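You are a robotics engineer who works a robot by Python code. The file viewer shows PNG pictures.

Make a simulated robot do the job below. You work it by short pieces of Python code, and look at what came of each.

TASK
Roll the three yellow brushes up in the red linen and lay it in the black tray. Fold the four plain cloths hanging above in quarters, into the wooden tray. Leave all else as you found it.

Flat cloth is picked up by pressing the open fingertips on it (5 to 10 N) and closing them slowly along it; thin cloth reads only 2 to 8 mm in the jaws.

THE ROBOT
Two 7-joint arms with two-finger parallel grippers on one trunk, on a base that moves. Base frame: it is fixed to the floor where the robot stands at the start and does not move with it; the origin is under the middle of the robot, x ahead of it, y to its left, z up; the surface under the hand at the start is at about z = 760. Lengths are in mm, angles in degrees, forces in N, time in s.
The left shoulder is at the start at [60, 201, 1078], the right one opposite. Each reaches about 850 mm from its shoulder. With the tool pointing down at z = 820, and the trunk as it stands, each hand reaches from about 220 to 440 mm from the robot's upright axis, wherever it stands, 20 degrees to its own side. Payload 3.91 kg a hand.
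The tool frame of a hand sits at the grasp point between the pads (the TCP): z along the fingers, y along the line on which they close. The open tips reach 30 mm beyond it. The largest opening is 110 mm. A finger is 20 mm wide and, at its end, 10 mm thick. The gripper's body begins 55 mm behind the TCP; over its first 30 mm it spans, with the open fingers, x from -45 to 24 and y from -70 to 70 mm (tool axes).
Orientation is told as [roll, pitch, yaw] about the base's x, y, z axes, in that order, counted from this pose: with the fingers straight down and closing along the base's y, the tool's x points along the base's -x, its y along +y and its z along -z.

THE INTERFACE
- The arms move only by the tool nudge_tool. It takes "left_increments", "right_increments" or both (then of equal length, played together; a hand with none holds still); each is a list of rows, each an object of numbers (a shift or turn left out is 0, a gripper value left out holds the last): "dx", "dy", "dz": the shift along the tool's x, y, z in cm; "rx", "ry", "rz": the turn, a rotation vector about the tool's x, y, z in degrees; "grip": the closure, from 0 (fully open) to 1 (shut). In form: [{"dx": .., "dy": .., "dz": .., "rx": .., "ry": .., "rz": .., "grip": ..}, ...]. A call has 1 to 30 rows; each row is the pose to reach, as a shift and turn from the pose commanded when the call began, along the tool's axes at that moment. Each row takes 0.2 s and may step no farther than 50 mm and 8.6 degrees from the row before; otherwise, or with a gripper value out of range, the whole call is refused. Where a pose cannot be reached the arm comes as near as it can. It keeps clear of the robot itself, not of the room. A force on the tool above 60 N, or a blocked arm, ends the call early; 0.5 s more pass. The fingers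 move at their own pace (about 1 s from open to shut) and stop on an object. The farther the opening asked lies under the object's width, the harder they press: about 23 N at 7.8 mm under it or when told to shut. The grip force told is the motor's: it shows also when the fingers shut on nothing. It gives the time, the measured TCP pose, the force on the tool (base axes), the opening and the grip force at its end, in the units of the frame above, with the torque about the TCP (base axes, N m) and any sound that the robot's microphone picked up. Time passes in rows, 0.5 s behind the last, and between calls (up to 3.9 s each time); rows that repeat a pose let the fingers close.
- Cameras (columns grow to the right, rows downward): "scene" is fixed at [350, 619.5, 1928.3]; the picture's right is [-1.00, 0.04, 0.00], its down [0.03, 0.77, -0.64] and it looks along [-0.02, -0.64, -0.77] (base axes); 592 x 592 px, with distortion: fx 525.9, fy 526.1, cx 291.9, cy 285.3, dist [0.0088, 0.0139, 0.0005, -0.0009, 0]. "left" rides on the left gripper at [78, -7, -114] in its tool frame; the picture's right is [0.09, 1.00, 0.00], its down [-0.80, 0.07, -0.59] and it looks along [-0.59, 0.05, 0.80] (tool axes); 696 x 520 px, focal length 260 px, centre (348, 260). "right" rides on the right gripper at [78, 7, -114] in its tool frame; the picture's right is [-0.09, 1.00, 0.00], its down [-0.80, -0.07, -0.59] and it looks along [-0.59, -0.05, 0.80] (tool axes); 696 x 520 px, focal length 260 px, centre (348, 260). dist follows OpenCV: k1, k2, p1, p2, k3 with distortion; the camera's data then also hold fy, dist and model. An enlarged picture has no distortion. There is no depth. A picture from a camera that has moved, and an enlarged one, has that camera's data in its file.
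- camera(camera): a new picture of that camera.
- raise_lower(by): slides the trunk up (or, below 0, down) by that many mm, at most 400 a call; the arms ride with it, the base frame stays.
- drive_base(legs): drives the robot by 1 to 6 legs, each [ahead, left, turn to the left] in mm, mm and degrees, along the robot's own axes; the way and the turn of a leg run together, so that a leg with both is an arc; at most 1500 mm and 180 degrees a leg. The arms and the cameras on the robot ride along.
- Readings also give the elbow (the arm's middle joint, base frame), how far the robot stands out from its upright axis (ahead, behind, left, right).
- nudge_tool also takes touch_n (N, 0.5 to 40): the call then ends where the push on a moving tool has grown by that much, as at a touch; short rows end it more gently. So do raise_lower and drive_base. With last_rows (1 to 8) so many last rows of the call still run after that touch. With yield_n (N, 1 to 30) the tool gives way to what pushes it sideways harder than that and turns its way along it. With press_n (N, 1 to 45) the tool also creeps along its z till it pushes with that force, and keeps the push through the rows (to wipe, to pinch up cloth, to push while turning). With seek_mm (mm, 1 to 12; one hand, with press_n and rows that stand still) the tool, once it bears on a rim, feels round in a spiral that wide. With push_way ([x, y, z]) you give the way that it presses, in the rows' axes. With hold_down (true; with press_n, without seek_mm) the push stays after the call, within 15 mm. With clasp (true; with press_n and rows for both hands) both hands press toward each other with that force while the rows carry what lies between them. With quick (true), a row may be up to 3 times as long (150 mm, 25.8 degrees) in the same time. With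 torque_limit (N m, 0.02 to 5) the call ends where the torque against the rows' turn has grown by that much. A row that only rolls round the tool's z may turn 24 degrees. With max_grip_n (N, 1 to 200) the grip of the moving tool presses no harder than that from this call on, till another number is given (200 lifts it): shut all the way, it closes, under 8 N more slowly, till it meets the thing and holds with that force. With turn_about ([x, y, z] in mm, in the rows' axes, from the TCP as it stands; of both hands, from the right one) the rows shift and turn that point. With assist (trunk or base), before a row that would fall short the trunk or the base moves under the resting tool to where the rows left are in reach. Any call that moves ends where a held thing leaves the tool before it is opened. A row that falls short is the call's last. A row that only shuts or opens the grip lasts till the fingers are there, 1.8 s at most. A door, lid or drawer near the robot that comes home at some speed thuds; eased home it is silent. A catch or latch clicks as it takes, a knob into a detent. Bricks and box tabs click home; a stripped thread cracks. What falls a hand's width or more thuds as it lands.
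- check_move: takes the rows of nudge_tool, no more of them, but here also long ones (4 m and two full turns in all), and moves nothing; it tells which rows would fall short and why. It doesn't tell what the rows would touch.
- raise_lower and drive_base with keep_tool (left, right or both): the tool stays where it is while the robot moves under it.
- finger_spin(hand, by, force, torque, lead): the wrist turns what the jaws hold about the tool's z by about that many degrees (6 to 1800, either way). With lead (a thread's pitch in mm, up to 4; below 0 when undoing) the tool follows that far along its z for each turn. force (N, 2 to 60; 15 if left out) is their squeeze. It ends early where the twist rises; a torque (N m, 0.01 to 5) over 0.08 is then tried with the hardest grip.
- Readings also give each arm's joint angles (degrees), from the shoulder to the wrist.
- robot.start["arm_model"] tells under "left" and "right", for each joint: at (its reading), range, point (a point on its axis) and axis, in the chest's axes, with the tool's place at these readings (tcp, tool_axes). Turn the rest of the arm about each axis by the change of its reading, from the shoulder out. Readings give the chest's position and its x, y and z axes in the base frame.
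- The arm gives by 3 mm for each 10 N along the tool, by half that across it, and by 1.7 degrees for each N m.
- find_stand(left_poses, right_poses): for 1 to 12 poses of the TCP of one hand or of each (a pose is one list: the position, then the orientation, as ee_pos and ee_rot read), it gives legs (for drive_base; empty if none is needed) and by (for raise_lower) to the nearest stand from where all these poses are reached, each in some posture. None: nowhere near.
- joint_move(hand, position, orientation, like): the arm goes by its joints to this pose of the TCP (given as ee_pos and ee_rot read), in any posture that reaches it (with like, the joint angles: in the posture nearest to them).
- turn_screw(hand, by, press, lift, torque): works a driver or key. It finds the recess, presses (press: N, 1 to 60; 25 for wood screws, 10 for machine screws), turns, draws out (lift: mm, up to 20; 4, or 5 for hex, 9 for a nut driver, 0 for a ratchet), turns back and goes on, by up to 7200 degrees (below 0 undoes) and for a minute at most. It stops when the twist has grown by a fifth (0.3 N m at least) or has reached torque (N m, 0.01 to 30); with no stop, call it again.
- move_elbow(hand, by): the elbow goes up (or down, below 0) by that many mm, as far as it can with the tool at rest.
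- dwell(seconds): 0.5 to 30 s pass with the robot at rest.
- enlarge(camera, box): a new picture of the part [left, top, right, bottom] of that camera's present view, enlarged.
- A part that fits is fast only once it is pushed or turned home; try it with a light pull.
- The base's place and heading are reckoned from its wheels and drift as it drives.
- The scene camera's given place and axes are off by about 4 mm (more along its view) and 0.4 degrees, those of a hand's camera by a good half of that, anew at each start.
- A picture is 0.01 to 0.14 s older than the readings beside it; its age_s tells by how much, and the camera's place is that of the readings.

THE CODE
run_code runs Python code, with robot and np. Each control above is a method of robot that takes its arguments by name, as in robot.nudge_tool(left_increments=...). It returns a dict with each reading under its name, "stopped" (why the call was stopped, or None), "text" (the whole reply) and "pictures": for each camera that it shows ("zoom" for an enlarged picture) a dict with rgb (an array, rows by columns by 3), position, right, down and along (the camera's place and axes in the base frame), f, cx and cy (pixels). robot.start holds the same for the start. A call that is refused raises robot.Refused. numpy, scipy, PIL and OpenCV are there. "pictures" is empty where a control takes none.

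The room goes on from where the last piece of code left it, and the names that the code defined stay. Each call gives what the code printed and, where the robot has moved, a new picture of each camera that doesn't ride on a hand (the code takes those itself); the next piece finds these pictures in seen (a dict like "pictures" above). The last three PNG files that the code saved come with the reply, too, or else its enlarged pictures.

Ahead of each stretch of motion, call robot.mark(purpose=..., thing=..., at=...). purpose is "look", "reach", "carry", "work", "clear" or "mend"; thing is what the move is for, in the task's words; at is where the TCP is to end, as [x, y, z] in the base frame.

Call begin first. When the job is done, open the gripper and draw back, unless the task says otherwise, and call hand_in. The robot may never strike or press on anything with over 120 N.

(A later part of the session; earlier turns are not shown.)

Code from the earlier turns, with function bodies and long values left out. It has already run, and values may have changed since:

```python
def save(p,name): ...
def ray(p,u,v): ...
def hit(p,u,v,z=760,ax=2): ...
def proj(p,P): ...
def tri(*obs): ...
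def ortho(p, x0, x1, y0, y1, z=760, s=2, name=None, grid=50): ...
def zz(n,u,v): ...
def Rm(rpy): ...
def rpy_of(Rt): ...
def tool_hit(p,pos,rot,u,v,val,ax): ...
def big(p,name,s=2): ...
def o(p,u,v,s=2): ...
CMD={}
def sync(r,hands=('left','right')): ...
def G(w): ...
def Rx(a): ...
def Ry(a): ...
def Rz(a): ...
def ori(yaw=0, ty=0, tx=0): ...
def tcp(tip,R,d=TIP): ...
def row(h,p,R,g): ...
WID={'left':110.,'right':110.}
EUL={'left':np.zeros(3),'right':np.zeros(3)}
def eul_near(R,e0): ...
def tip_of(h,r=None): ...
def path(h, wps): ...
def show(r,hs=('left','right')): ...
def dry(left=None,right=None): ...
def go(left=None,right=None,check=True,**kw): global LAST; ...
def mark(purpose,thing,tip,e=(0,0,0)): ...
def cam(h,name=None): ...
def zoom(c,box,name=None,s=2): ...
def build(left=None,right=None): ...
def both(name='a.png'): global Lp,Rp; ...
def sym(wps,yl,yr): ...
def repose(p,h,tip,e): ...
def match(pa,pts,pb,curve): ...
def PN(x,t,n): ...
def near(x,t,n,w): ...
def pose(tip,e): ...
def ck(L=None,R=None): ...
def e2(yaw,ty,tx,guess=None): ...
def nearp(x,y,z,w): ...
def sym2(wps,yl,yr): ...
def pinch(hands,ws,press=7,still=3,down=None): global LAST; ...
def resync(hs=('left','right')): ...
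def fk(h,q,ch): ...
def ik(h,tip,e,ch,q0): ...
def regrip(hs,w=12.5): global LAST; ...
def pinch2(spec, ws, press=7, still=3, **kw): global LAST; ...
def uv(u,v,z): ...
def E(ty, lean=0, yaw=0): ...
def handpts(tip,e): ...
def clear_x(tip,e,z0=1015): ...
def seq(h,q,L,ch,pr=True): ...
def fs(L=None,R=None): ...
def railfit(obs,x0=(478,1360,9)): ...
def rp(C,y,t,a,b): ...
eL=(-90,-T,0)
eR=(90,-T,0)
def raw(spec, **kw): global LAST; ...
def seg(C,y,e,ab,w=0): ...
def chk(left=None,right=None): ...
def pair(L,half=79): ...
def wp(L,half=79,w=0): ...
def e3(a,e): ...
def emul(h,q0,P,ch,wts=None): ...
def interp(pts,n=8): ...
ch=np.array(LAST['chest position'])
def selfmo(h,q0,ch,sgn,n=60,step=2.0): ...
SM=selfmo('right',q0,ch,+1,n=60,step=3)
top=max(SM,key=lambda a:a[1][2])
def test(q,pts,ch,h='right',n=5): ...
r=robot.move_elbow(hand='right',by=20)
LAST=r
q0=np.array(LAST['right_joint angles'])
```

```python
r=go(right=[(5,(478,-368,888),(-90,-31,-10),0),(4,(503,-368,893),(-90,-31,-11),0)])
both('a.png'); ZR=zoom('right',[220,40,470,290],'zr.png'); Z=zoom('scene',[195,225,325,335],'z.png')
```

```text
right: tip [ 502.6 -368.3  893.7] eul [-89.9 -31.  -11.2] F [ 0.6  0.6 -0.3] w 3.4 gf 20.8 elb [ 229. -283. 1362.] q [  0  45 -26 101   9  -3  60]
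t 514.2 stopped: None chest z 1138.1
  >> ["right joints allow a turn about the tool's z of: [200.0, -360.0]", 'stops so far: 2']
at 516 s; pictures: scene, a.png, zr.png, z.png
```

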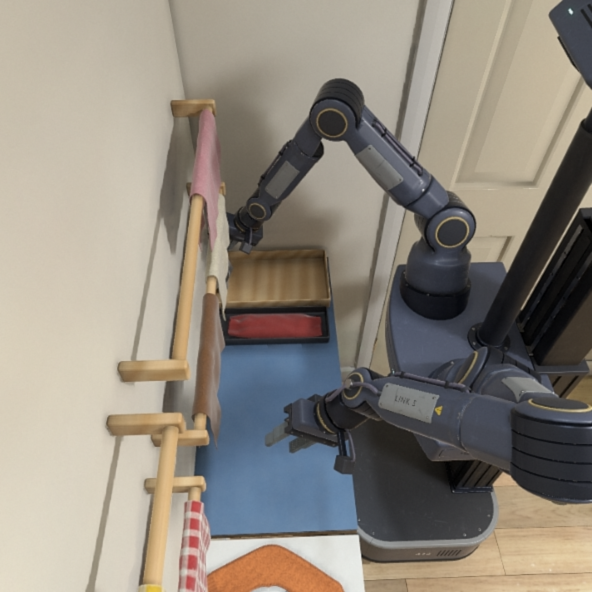

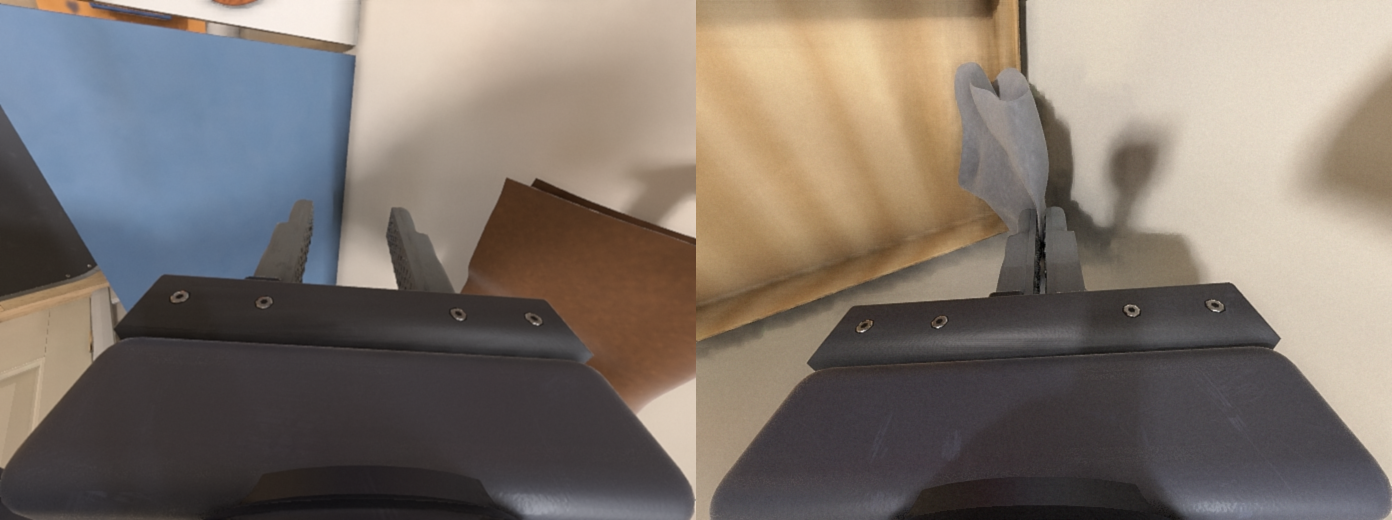

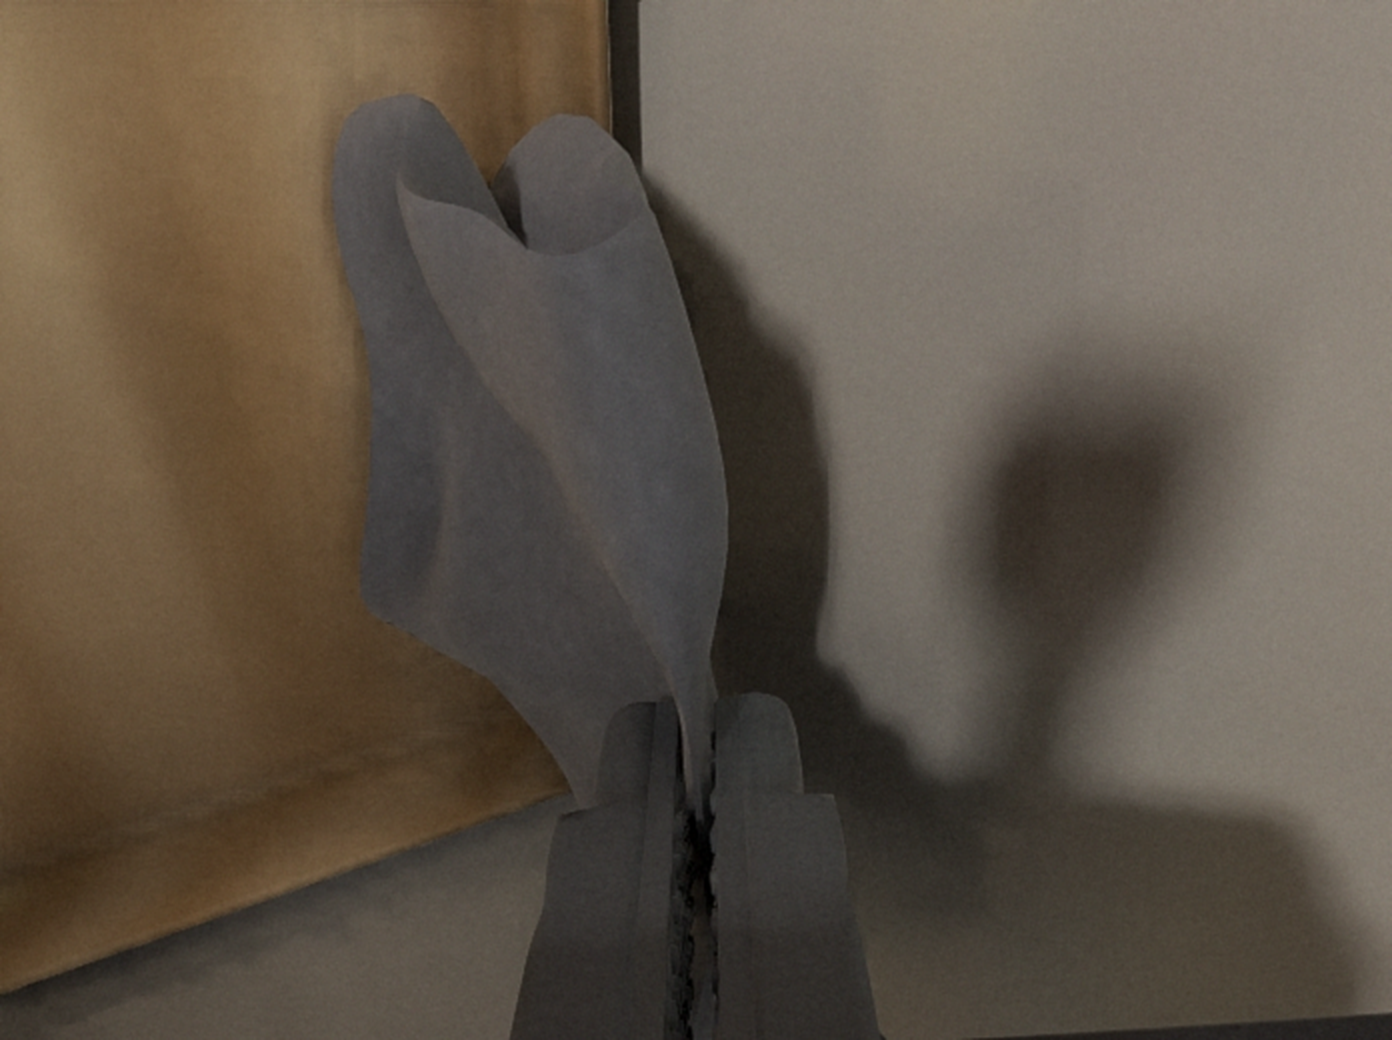

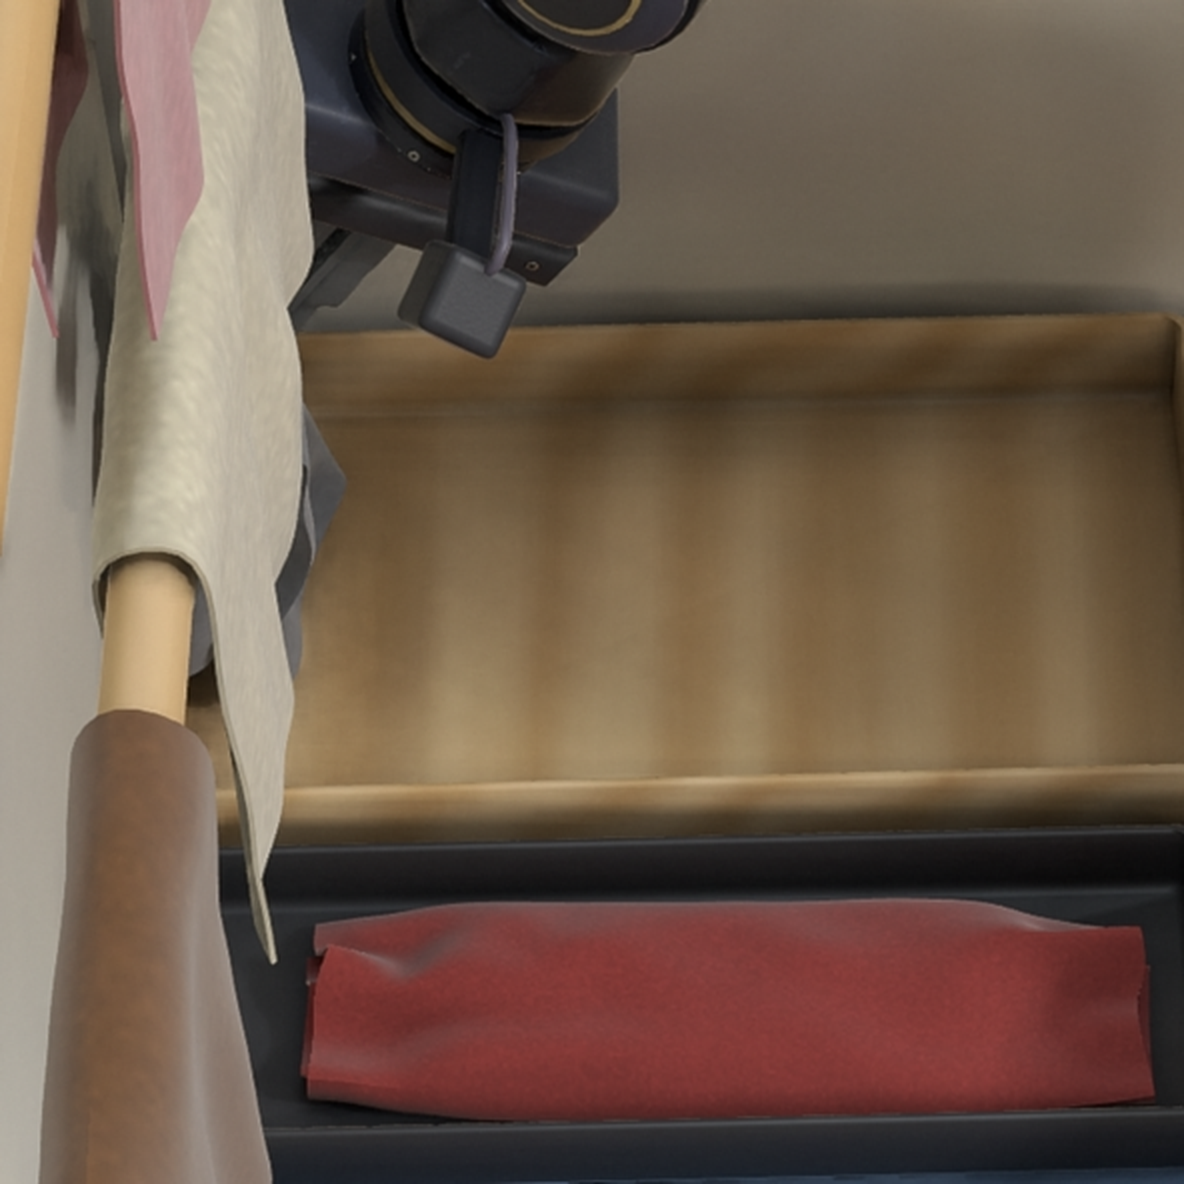

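```python
mark('carry','grey cloth',(380,-366,777),(-90,-38,-16))
W=[(2,(514,-367,888),(-90,-31,-11),0),(5,(470,-366,866),(-90,-32,-13),0),(5,(425,-366,832),(-90,-35,-14),0),(4,(393,-366,797),(-90,-38,-16),0),(3,(380,-366,779),(-90,-38,-16),0)]
q0=np.array(LAST['right_joint angles']); print(test(q0,[(tip_of('right'),EUL['right'])]+[(w[1],w[2]) for w in W],ch))
r=go(right=W)
both('a.png'); ZR=zoom('right',[220,40,500,300],'zr.png'); Z=zoom('scene',[205,225,335,335],'z.png')
```

```text
('elb y -342..-280 x<=268 z>=1266', 'qend', array([ 18,  60, -19, 120,  -4, -48,  61]), 'q5', np.float64(-4.0), np.float64(9.0), 'maxstep', np.float64(3.0))
right: tip [ 380.2 -366.3  780.2] eul [-90.4 -38.  -16.2] F [1.2 0.6 2.4] w 3.7 gf 20.7 elb [ 268. -341. 1268.] q [ 17  60 -19 120  -4 -49  62]
t 519.6 stopped: None chest z 1137.6
  >> ["right joints allow a turn about the tool's z of: [240.0, -330.0]", 'stops so far: 2']
at 520 s; pictures: scene, a.png, zr.png, z.png
```

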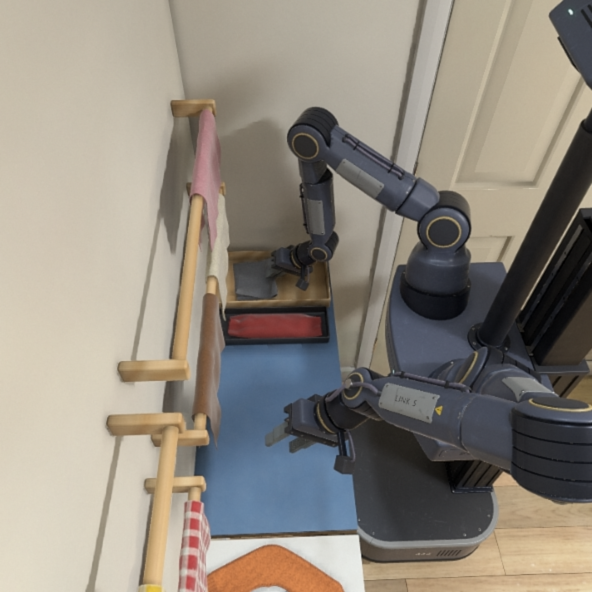

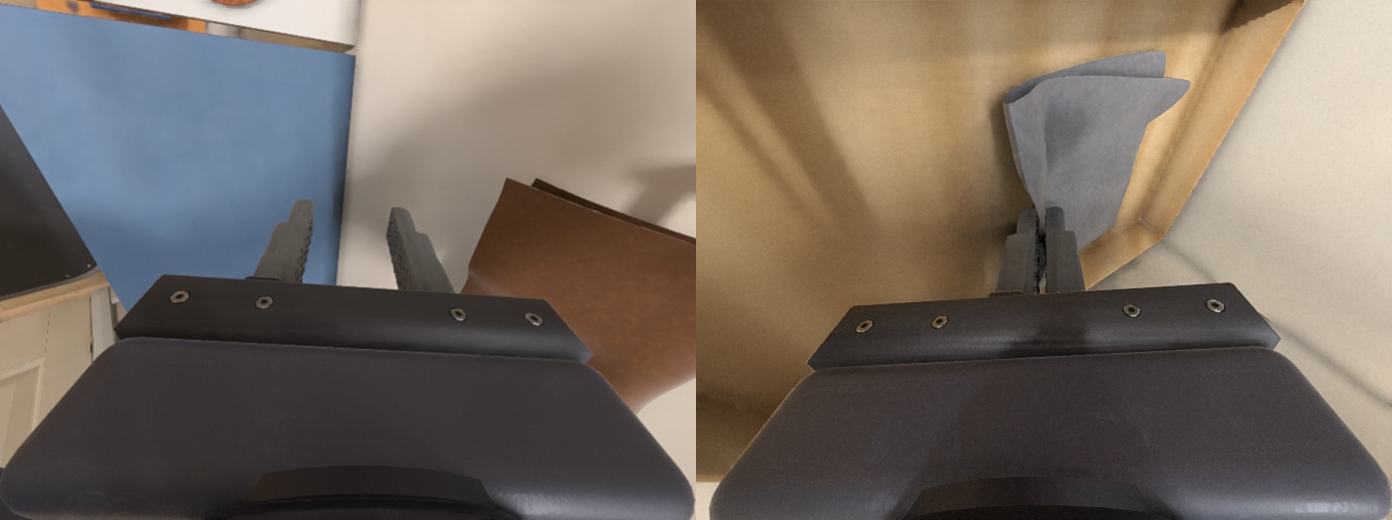

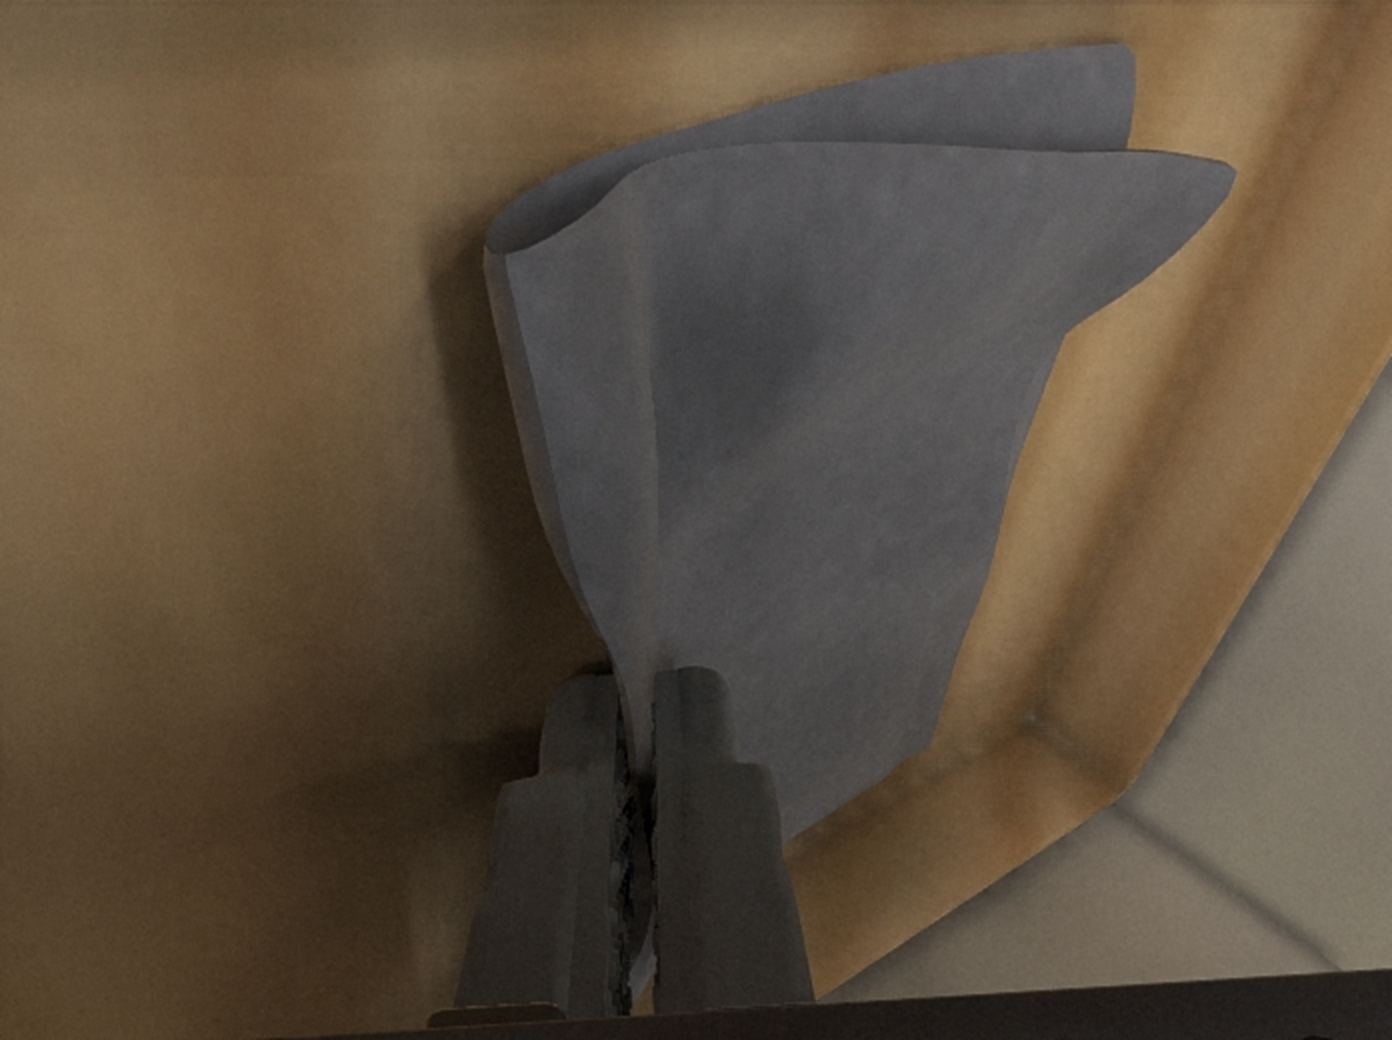

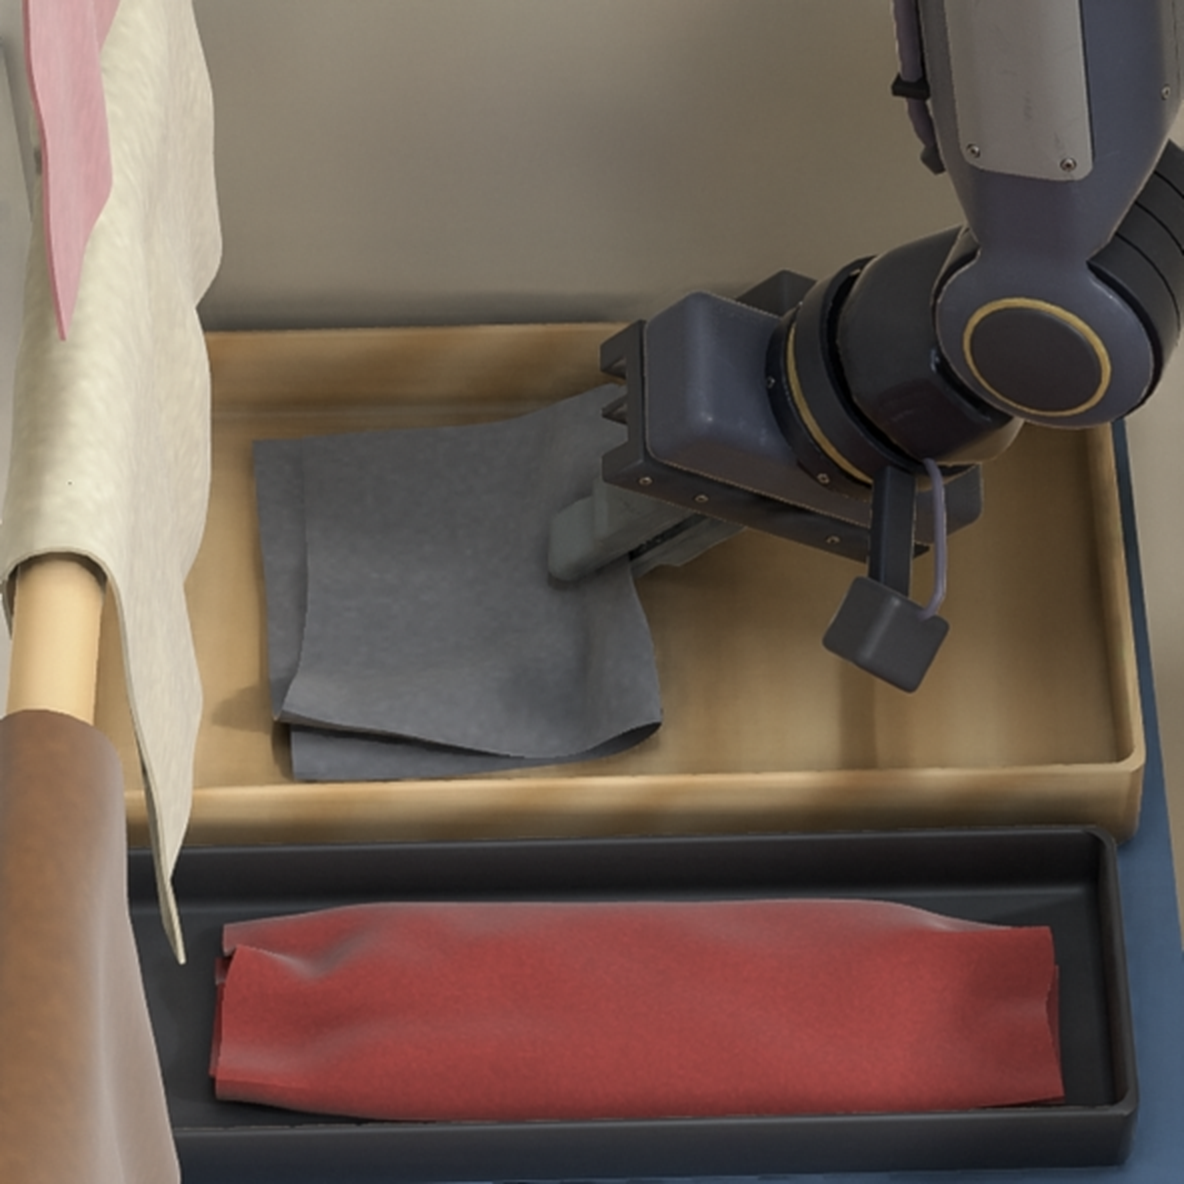

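```python
WR=[(3,(379,-366,786),(-90,-38,-16),20),(3,(360,-358,812),(-88,-37,-15),24),(7,(350,-300,980),(-40,-35,-8),36),(7,(370,-255,1180),(15,-40,-2),44),(9,(415,-238,1388),(90,-45,0),44)]
WL=[(6,None,None,44),(7,(365,150,1110),(-90,-40,0),44),(7,(380,30,1260),(-90,-43,0),44),(9,(415,-80,1389),(-90,-45,0),44)]
def sim(h,W):
    P=path(h,W); a=emul(h,LAST[h+'_joint angles'],P,np.array(LAST['chest position'])); E_=np.array([x[1] for x in a]); Q=np.array([x[0] for x in a])
    print(h,'elb y %d..%d x<=%d z>=%d'%(E_[:,1].min(),E_[:,1].max(),E_[:,0].max(),E_[:,2].min()),'end',E_[-1].round(),'qend',Q[-1].round().astype(int),'qmin',Q.min(0).round().astype(int),'qmax',Q.max(0).round().astype(int)); return Q[-1]
sim('right',WR); sim('left',WL)
try: dry(left=WL,right=WR)
except Exception as ex: print(ex)
```

```text
right elb y -340..-231 x<=269 z>=1267 end [ -42. -299. 1460.] qend [-146    6 -130   82  -25   63  -77] qmin [-146    6 -135   82  -25  -48  -77] qmax [ 17  60 -19 137   2  63  62]
left elb y 191..409 x<=179 z>=1391 end [ 179.  191. 1418.] qend [-29  40  60  59 -83  99 -28] qmin [ -29    8   59   59 -114   35  -28] qmax [ 55  40  76 138 -67  99   3]
left step 14.9 mm 0.2 deg n=58
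at 520 s; pictures: none, as the robot has not moved
```

```python
mark('clear','grey cloth',(370,-260,1000),(-35,-35,-8))
WR=[(3,(379,-366,786),(-90,-38,-16),20),(3,(360,-358,812),(-88,-37,-15),24),(9,(375,-250,1000),(-35,-35,-6),36)]
WL=[(6,None,None,44),(9,(365,150,1110),(-90,-40,0),44)]
sim('right',WR)
r=go(left=WL,right=WR)
both('a.png'); Z=zoom('scene',[205,225,335,335],'z.png')
```

```text
right elb y -340..-210 x<=269 z>=1267 end [  85. -210. 1462.] qend [-47  25 -56 133   9  -6  18] qmin [-47  25 -56 120  -4 -48  18] qmax [ 17  60 -19 135   9  -6  62]
left: tip [ 363.5  149.7 1110.8] eul [-90.4 -39.8  -0.4] F [0.1 0.2 0.1] w 44.2 gf 0.1 elb [  16.  340. 1445.] q [ 45   6  72 130 -72  38 -16]
right: tip [ 374.5 -248.6  999.4] eul [-35. -35.  -6.] F [0.8 0.3 0.1] w 36.4 gf 0.1 elb [  85. -209. 1462.] q [-48  25 -57 134   9  -6  18]
t 524.5 stopped: None chest z 1138.0
  >> ["left joints allow a turn about the tool's z of: [160.0, -190.0]", "right joints allow a turn about the tool's z of: [220.0, -300.0]", 'stops so far: 2']
at 524 s; pictures: scene, a.png, z.png
```

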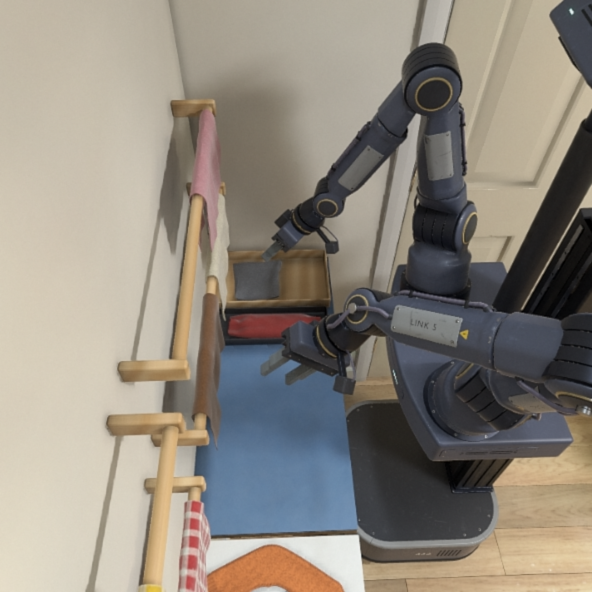

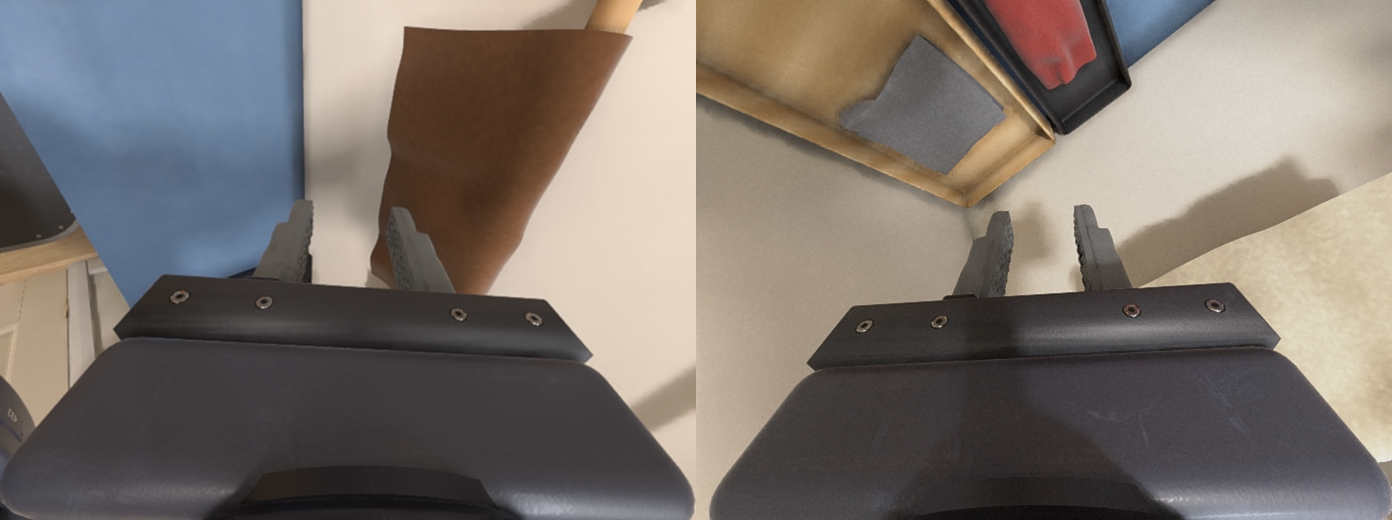

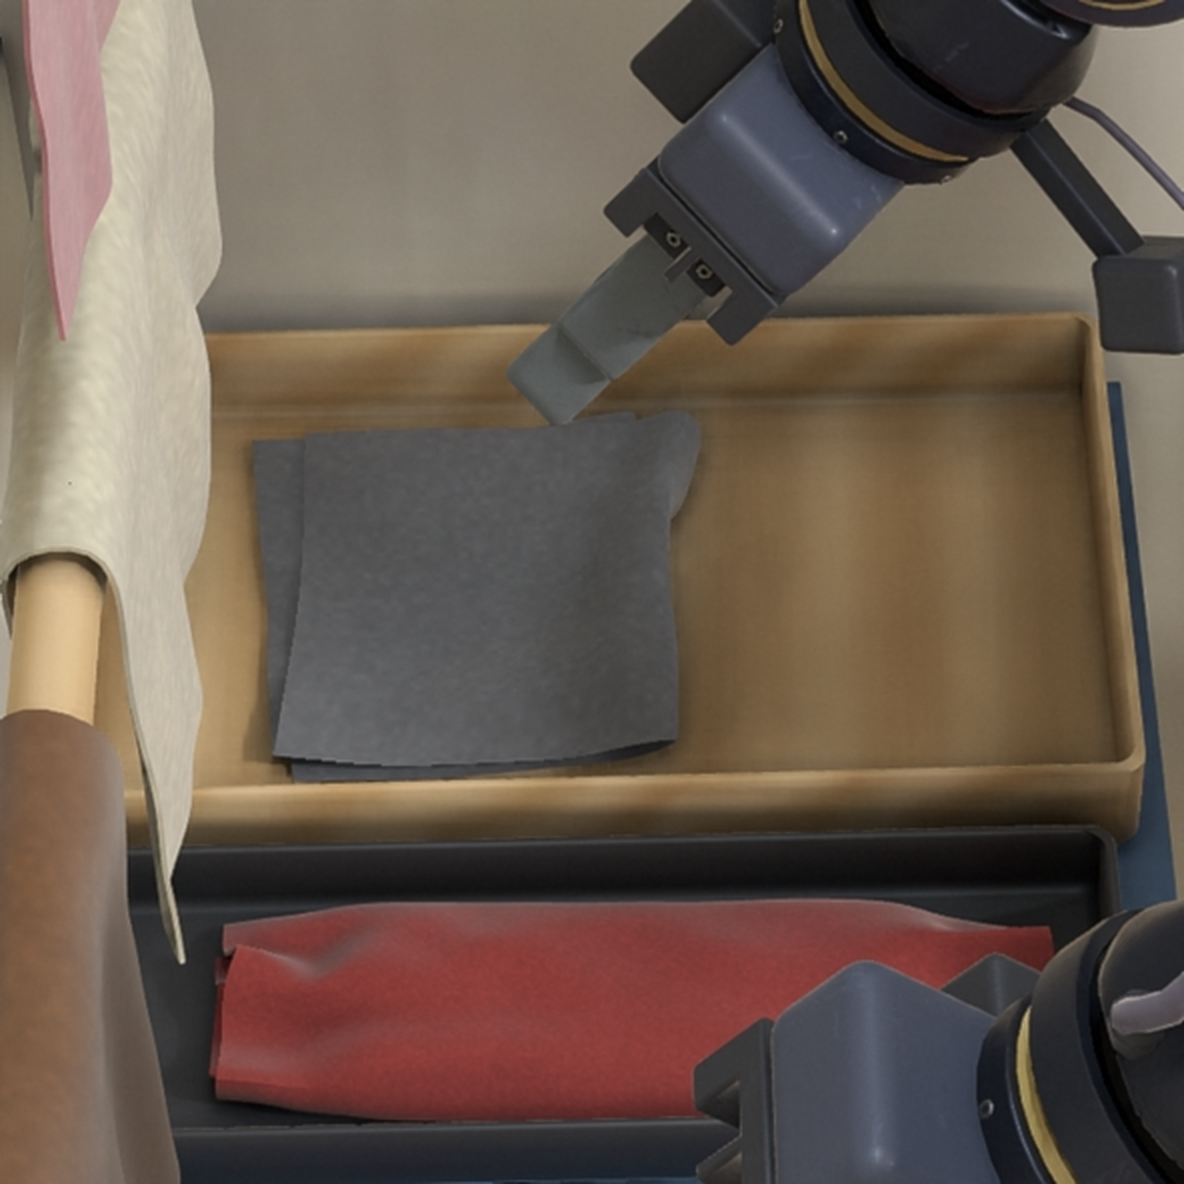

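```python
WR=[(9,(370,-225,1160),(25,-40,-2),44),(10,(365,-238,1320),(90,-45,0),44)]
WL=[(9,(365,30,1220),(-90,-43,0),44),(10,(365,-80,1320),(-90,-45,0),44)]
sim('right',WR+[(5,(420,-238,1389),None,None),(5,(485,-238,1350),None,None)]); sim('left',WL+[(5,(420,-80,1389),None,None),(5,(485,-80,1350),None,None)])
chk(left=[(w[1],w[2]) for w in WL]+[((420,-80,1389),eL),((485,-80,1350),eL),((448,-80,1390),eL),((345,-70,1388),eL)],right=[(w[1],w[2]) for w in WR]+[((420,-238,1389),eR),((485,-238,1350),eR),((448,-238,1390),eR),((345,-228,1388),eR)])
```

```text
right elb y -335..-201 x<=73 z>=1446 end [  31. -336. 1446.] qend [-156   -8 -134   79  -40   60  -69] qmin [-156   -8 -148   78  -40   -3  -82] qmax [-52  24 -61 133   7  64  16]
left elb y 185..348 x<=208 z>=1395 end [ 208.  186. 1395.] qend [-25  46  57  56 -85  91 -32] qmin [-29   9  57  56 -85  42 -32] qmax [ 42  46  74 129 -71  99  -7]
every row is in reach
at 524 s; pictures: scene
```

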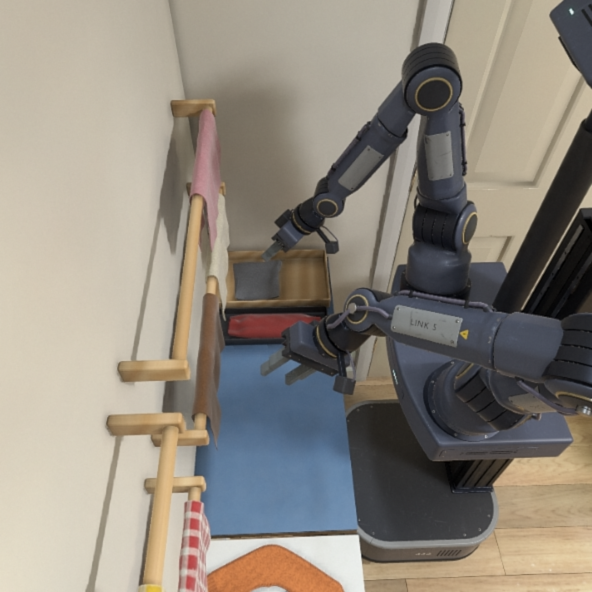

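```python
for xm,ym,tm in [(405,-200,-30),(405,-150,-30),(405,-240,-25),(405,-120,-35)]:
    WR=[(9,(xm,ym,1130),(25,tm,0),44),(10,(405,-238,1320),(90,-42,0),44)]
    print(xm,ym,tm,clear_x((xm,ym,1130),(25,tm,0)),end=' ')
    sim('right',WR+[(5,(425,-238,1389),eR,None),(5,(485,-238,1350),None,None),(4,(448,-238,1390),None,None),(7,(345,-200,1388),None,None),(8,(390,-100,1200),None,None)])
```

```text
405 -200 -30 427 right elb y -411..-196 x<=78 z>=1403 end [ -14. -274. 1469.] qend [-93   8 -61 116 -51  39 -29] qmin [-104  -18  -77   76  -58   -2  -88] qmax [-51  25 -42 132   8  86  16]
405 -150 -30 427 right elb y -409..-173 x<=78 z>=1405 end [ -12. -277. 1468.] qend [-90   7 -58 116 -52  40 -28] qmin [-108  -18  -81   76  -57   -2  -89] qmax [-52  27 -41 132   9  85  17]
405 -240 -25 436 right elb y -395..-206 x<=79 z>=1415 end [  -4. -289. 1465.] qend [-77   6 -43 116 -56  42 -26] qmin [-82 -15 -65  76 -56  -1 -82] qmax [-50  25 -33 131   7  82  16]
405 -120 -35 418 right elb y -422..-152 x<=78 z>=1394 end [ -14. -274. 1469.] qend [-93   8 -61 116 -51  39 -29] qmin [-134  -21  -97   76  -60   -3  -64] qmax [-52  30 -42 133   9  86  17]
at 524 s; pictures: none, as the robot has not moved
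```

```python
def simq(h,W,q0=None,ch=None):
    P=path(h,W); a=emul(h,LAST[h+'_joint angles'] if q0 is None else q0,P,np.array(LAST['chest position']) if ch is None else ch)
    return np.array([x[1] for x in a]),np.array([x[0] for x in a]),P
tail=[(5,(425,-238,1389),eR,None),(5,(485,-238,1350),None,None),(4,(448,-238,1390),None,None),(7,(350,-170,1388),None,None),(8,(390,-100,1200),None,None)]
for xm,ym,zm,tm,txm in [(400,-200,1040,-30,-20),(400,-150,1040,-35,-25),(400,-220,1040,-25,-30),(400,-240,1100,-20,0),(400,-260,1060,-20,15),(400,-200,1000,-50,-10)]:
    WR=[(6,(xm,ym,zm),(0,tm,txm),44),(7,(405,-220,1180),(45,-35,txm/2),44),(7,(405,-238,1320),(90,-42,0),44)]
    E_,Q,P=simq('right',WR+tail); i=E_[:,1].argmin()
    print((xm,ym,zm,tm,txm),'min y',E_[i].round(),'at',P[i,:3].round(),'q1',Q[:,0].min().round(),'q2',Q[:,1].min().round(),'grasp q',Q[29].round().astype(int),E_[29].round(),'max y',E_[:,1].max().round())
```

```text
(400, -200, 1040, -30, -20) min y [  42. -356. 1435.] at [ 485. -238. 1350.] q1 -142.0 q2 -12.0 grasp q [-142  -12 -114   79  -47   64  -65] [  42. -356. 1435.] max y -66.0
(400, -150, 1040, -35, -25) min y [  44. -359. 1433.] at [ 485. -238. 1350.] q1 -141.0 q2 -12.0 grasp q [-141  -12 -111   79  -48   64  -64] [  44. -359. 1433.] max y 3.0
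(400, -220, 1040, -25, -30) min y [  41. -356. 1435.] at [ 485. -238. 1350.] q1 -142.0 q2 -11.0 grasp q [-142  -11 -114   79  -47   64  -65] [  41. -356. 1435.] max y -22.0
(400, -240, 1100, -20, 0) min y [  -3. -389. 1420.] at [ 365. -193. 1389.] q1 -97.0 q2 -13.0 grasp q [-71  12 -67  79 -12  53 -86] [  10. -255. 1471.] max y -204.0
(400, -260, 1060, -20, 15) min y [ -48. -350. 1440.] at [ 354. -181. 1389.] q1 -44.0 q2 -8.0 grasp q [-32   6 -17  79 -28  56 -76] [  18. -301. 1460.] max y -230.0
(400, -200, 1000, -50, -10) min y [  44. -360. 1432.] at [ 485. -238. 1350.] q1 -140.0 q2 -12.0 grasp q [-140  -12 -111   79  -49   64  -64] [  44. -360. 1432.] max y -106.0
at 524 s; pictures: none, as the robot has not moved
```

```python
for (xm,ym,zm,tm,txm) in [(400,-240,1100,-20,0),(400,-250,1080,-20,8)]:
  for yp,tp in [(-238,-45),(-238,-28),(-200,-28)]:
    tail=[(5,(425,-238,1389),eR,None),(5,(485,-238,1350),None,None),(4,(448,-238,1390),None,None),(7,(350,yp,1388),(90,tp,0),None),(8,(385,yp+50,1200),(90,tp,0),None),(8,(400,-79,1100),(90,-35,0),None)]
    WR=[(6,(xm,ym,zm),(0,tm,txm),44),(7,(405,-230,1200),(45,-32,txm/2),44),(7,(405,-238,1320),(90,-42,0),44)]
    E_,Q,P=simq('right',WR+tail); i=E_[:,1].argmin()
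    print((ym,txm,yp,tp),'min y',E_[i].round(),'at',P[i,:3].round(),'q1',Q[:,0].min().round(),'q2',Q[:,1].min().round(),'grasp',Q[29].round().astype(int),E_[29].round(),'end',Q[-1].round().astype(int),E_[-1].round())
```

```text
(-240, 0, -238, -45) min y [ -22. -426. 1392.] at [ 365. -222. 1310.] q1 -89.0 q2 -21.0 grasp [-68  11 -63  79 -15  54 -84] [  11. -262. 1470.] end [-71  25 -49 117 -33  26 -40] [  33. -183. 1473.]
(-240, 0, -238, -28) min y [ -23. -378. 1427.] at [ 405. -238. 1320.] q1 -88.0 q2 -11.0 grasp [-68  11 -63  79 -15  54 -84] [  11. -262. 1470.] end [-79  29 -59 117 -17  23 -53] [  20. -153. 1471.]
(-240, 0, -200, -28) min y [ -23. -378. 1427.] at [ 405. -238. 1320.] q1 -89.0 q2 -11.0 grasp [-68  11 -63  79 -15  54 -84] [  11. -262. 1470.] end [-78  28 -58 117 -20  24 -51] [  22. -158. 1472.]
(-250, 8, -238, -45) min y [ -57. -391. 1415.] at [ 359. -228. 1339.] q1 -62.0 q2 -16.0 grasp [-50   7 -39  79 -23  55 -79] [  15. -288. 1464.] end [-55  20 -28 117 -49  31 -26] [  53. -225. 1469.]
(-250, 8, -238, -28) min y [ -37. -354. 1440.] at [ 405. -238. 1320.] q1 -63.0 q2 -8.0 grasp [-50   7 -39  79 -23  55 -79] [  15. -288. 1464.] end [-63  22 -38 117 -42  29 -32] [  44. -207. 1472.]
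(-250, 8, -200, -28) min y [ -37. -354. 1440.] at [ 405. -238. 1320.] q1 -63.0 q2 -8.0 grasp [-50   7 -39  79 -23  55 -79] [  15. -288. 1464.] end [-63  21 -37 117 -43  29 -31] [  45. -208. 1472.]
at 524 s; pictures: none, as the robot has not moved
```

```python
WR=[(6,(395,-246,1080),(0,-20,5),44),(7,(400,-238,1200),(45,-24,2),44),(7,(400,-238,1320),(90,-28,0),44)]
WL=[(9,(365,30,1220),(-90,-43,0),44),(11,(385,-76,1320),(-90,-45,0),44)]
tail=[(5,(432,-238,1389),(90,-38,0),None),(5,(485,-238,1350),eR,None),(4,(448,-238,1390),(90,-38,0),None),(7,(350,-215,1388),(90,-25,0),None),(8,(385,-160,1200),(90,-25,0),None)]
E_,Q,P=simq('right',WR+tail); print(E_[:,1].min(),Q[29].round(),max(clear_x(v[:3],v[3:6]) or 0 for v in P[:20]))
assert E_[:,1].min()>-345
mark('reach','pink cloth',(482,-238,1357),eR)
r=go(left=WL,right=WR)
both('a.png')
```

```text
-318.92456824901205 [-53.   7. -42.  79. -23.  55. -79.] 440
left: tip [ 383.2  -75.  1321.4] eul [-90.1 -44.9  -0.2] F [-0.1  0.   0.1] w 44.2 gf 0.1 elb [ 174.  228. 1419.] q [-21  36  62  80 -79  94 -14]
right: tip [ 398.7 -236.7 1319.4] eul [ 90.  -27.9  -0.1] F [0.5 0.4 0.1] w 42.5 gf 0.1 elb [  -7. -313. 1457.] q [-56   1 -38  82 -26  76 -75]
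t 529.7 stopped: None chest z 1137.5
  >> ["left joints allow a turn about the tool's z of: [150.0, -190.0]", "right joints allow a turn about the tool's z of: [240.0, -90.0]", 'stops so far: 2']
at 530 s; pictures: scene, a.png
```

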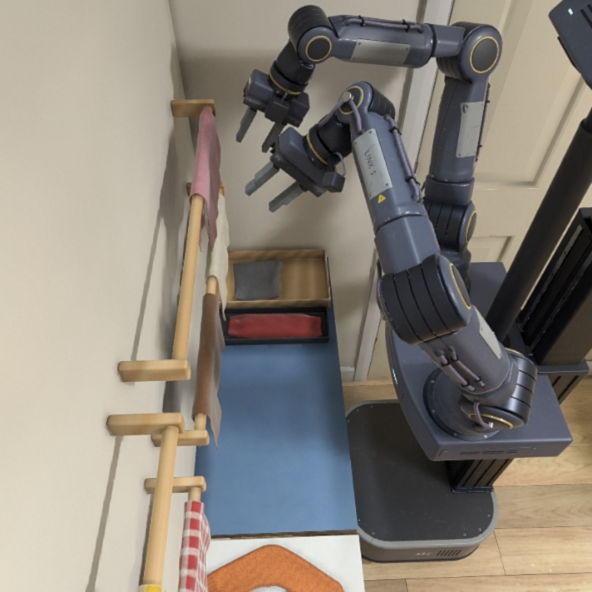

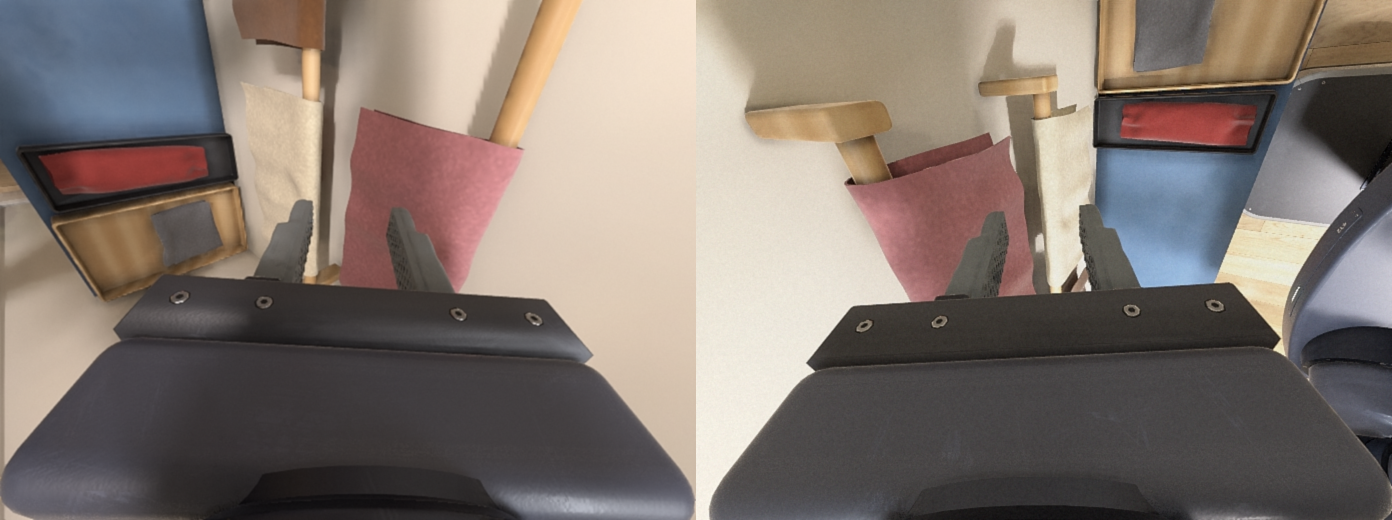

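```python
A1=zoom('left',[340,50,560,215],'zl.png'); A2=zoom('right',[130,90,330,240],'zr.png'); ZP=zoom('scene',[165,180,245,260],'z.png')
```

```text
at 530 s; pictures: zl.png, zr.png, z.png
```

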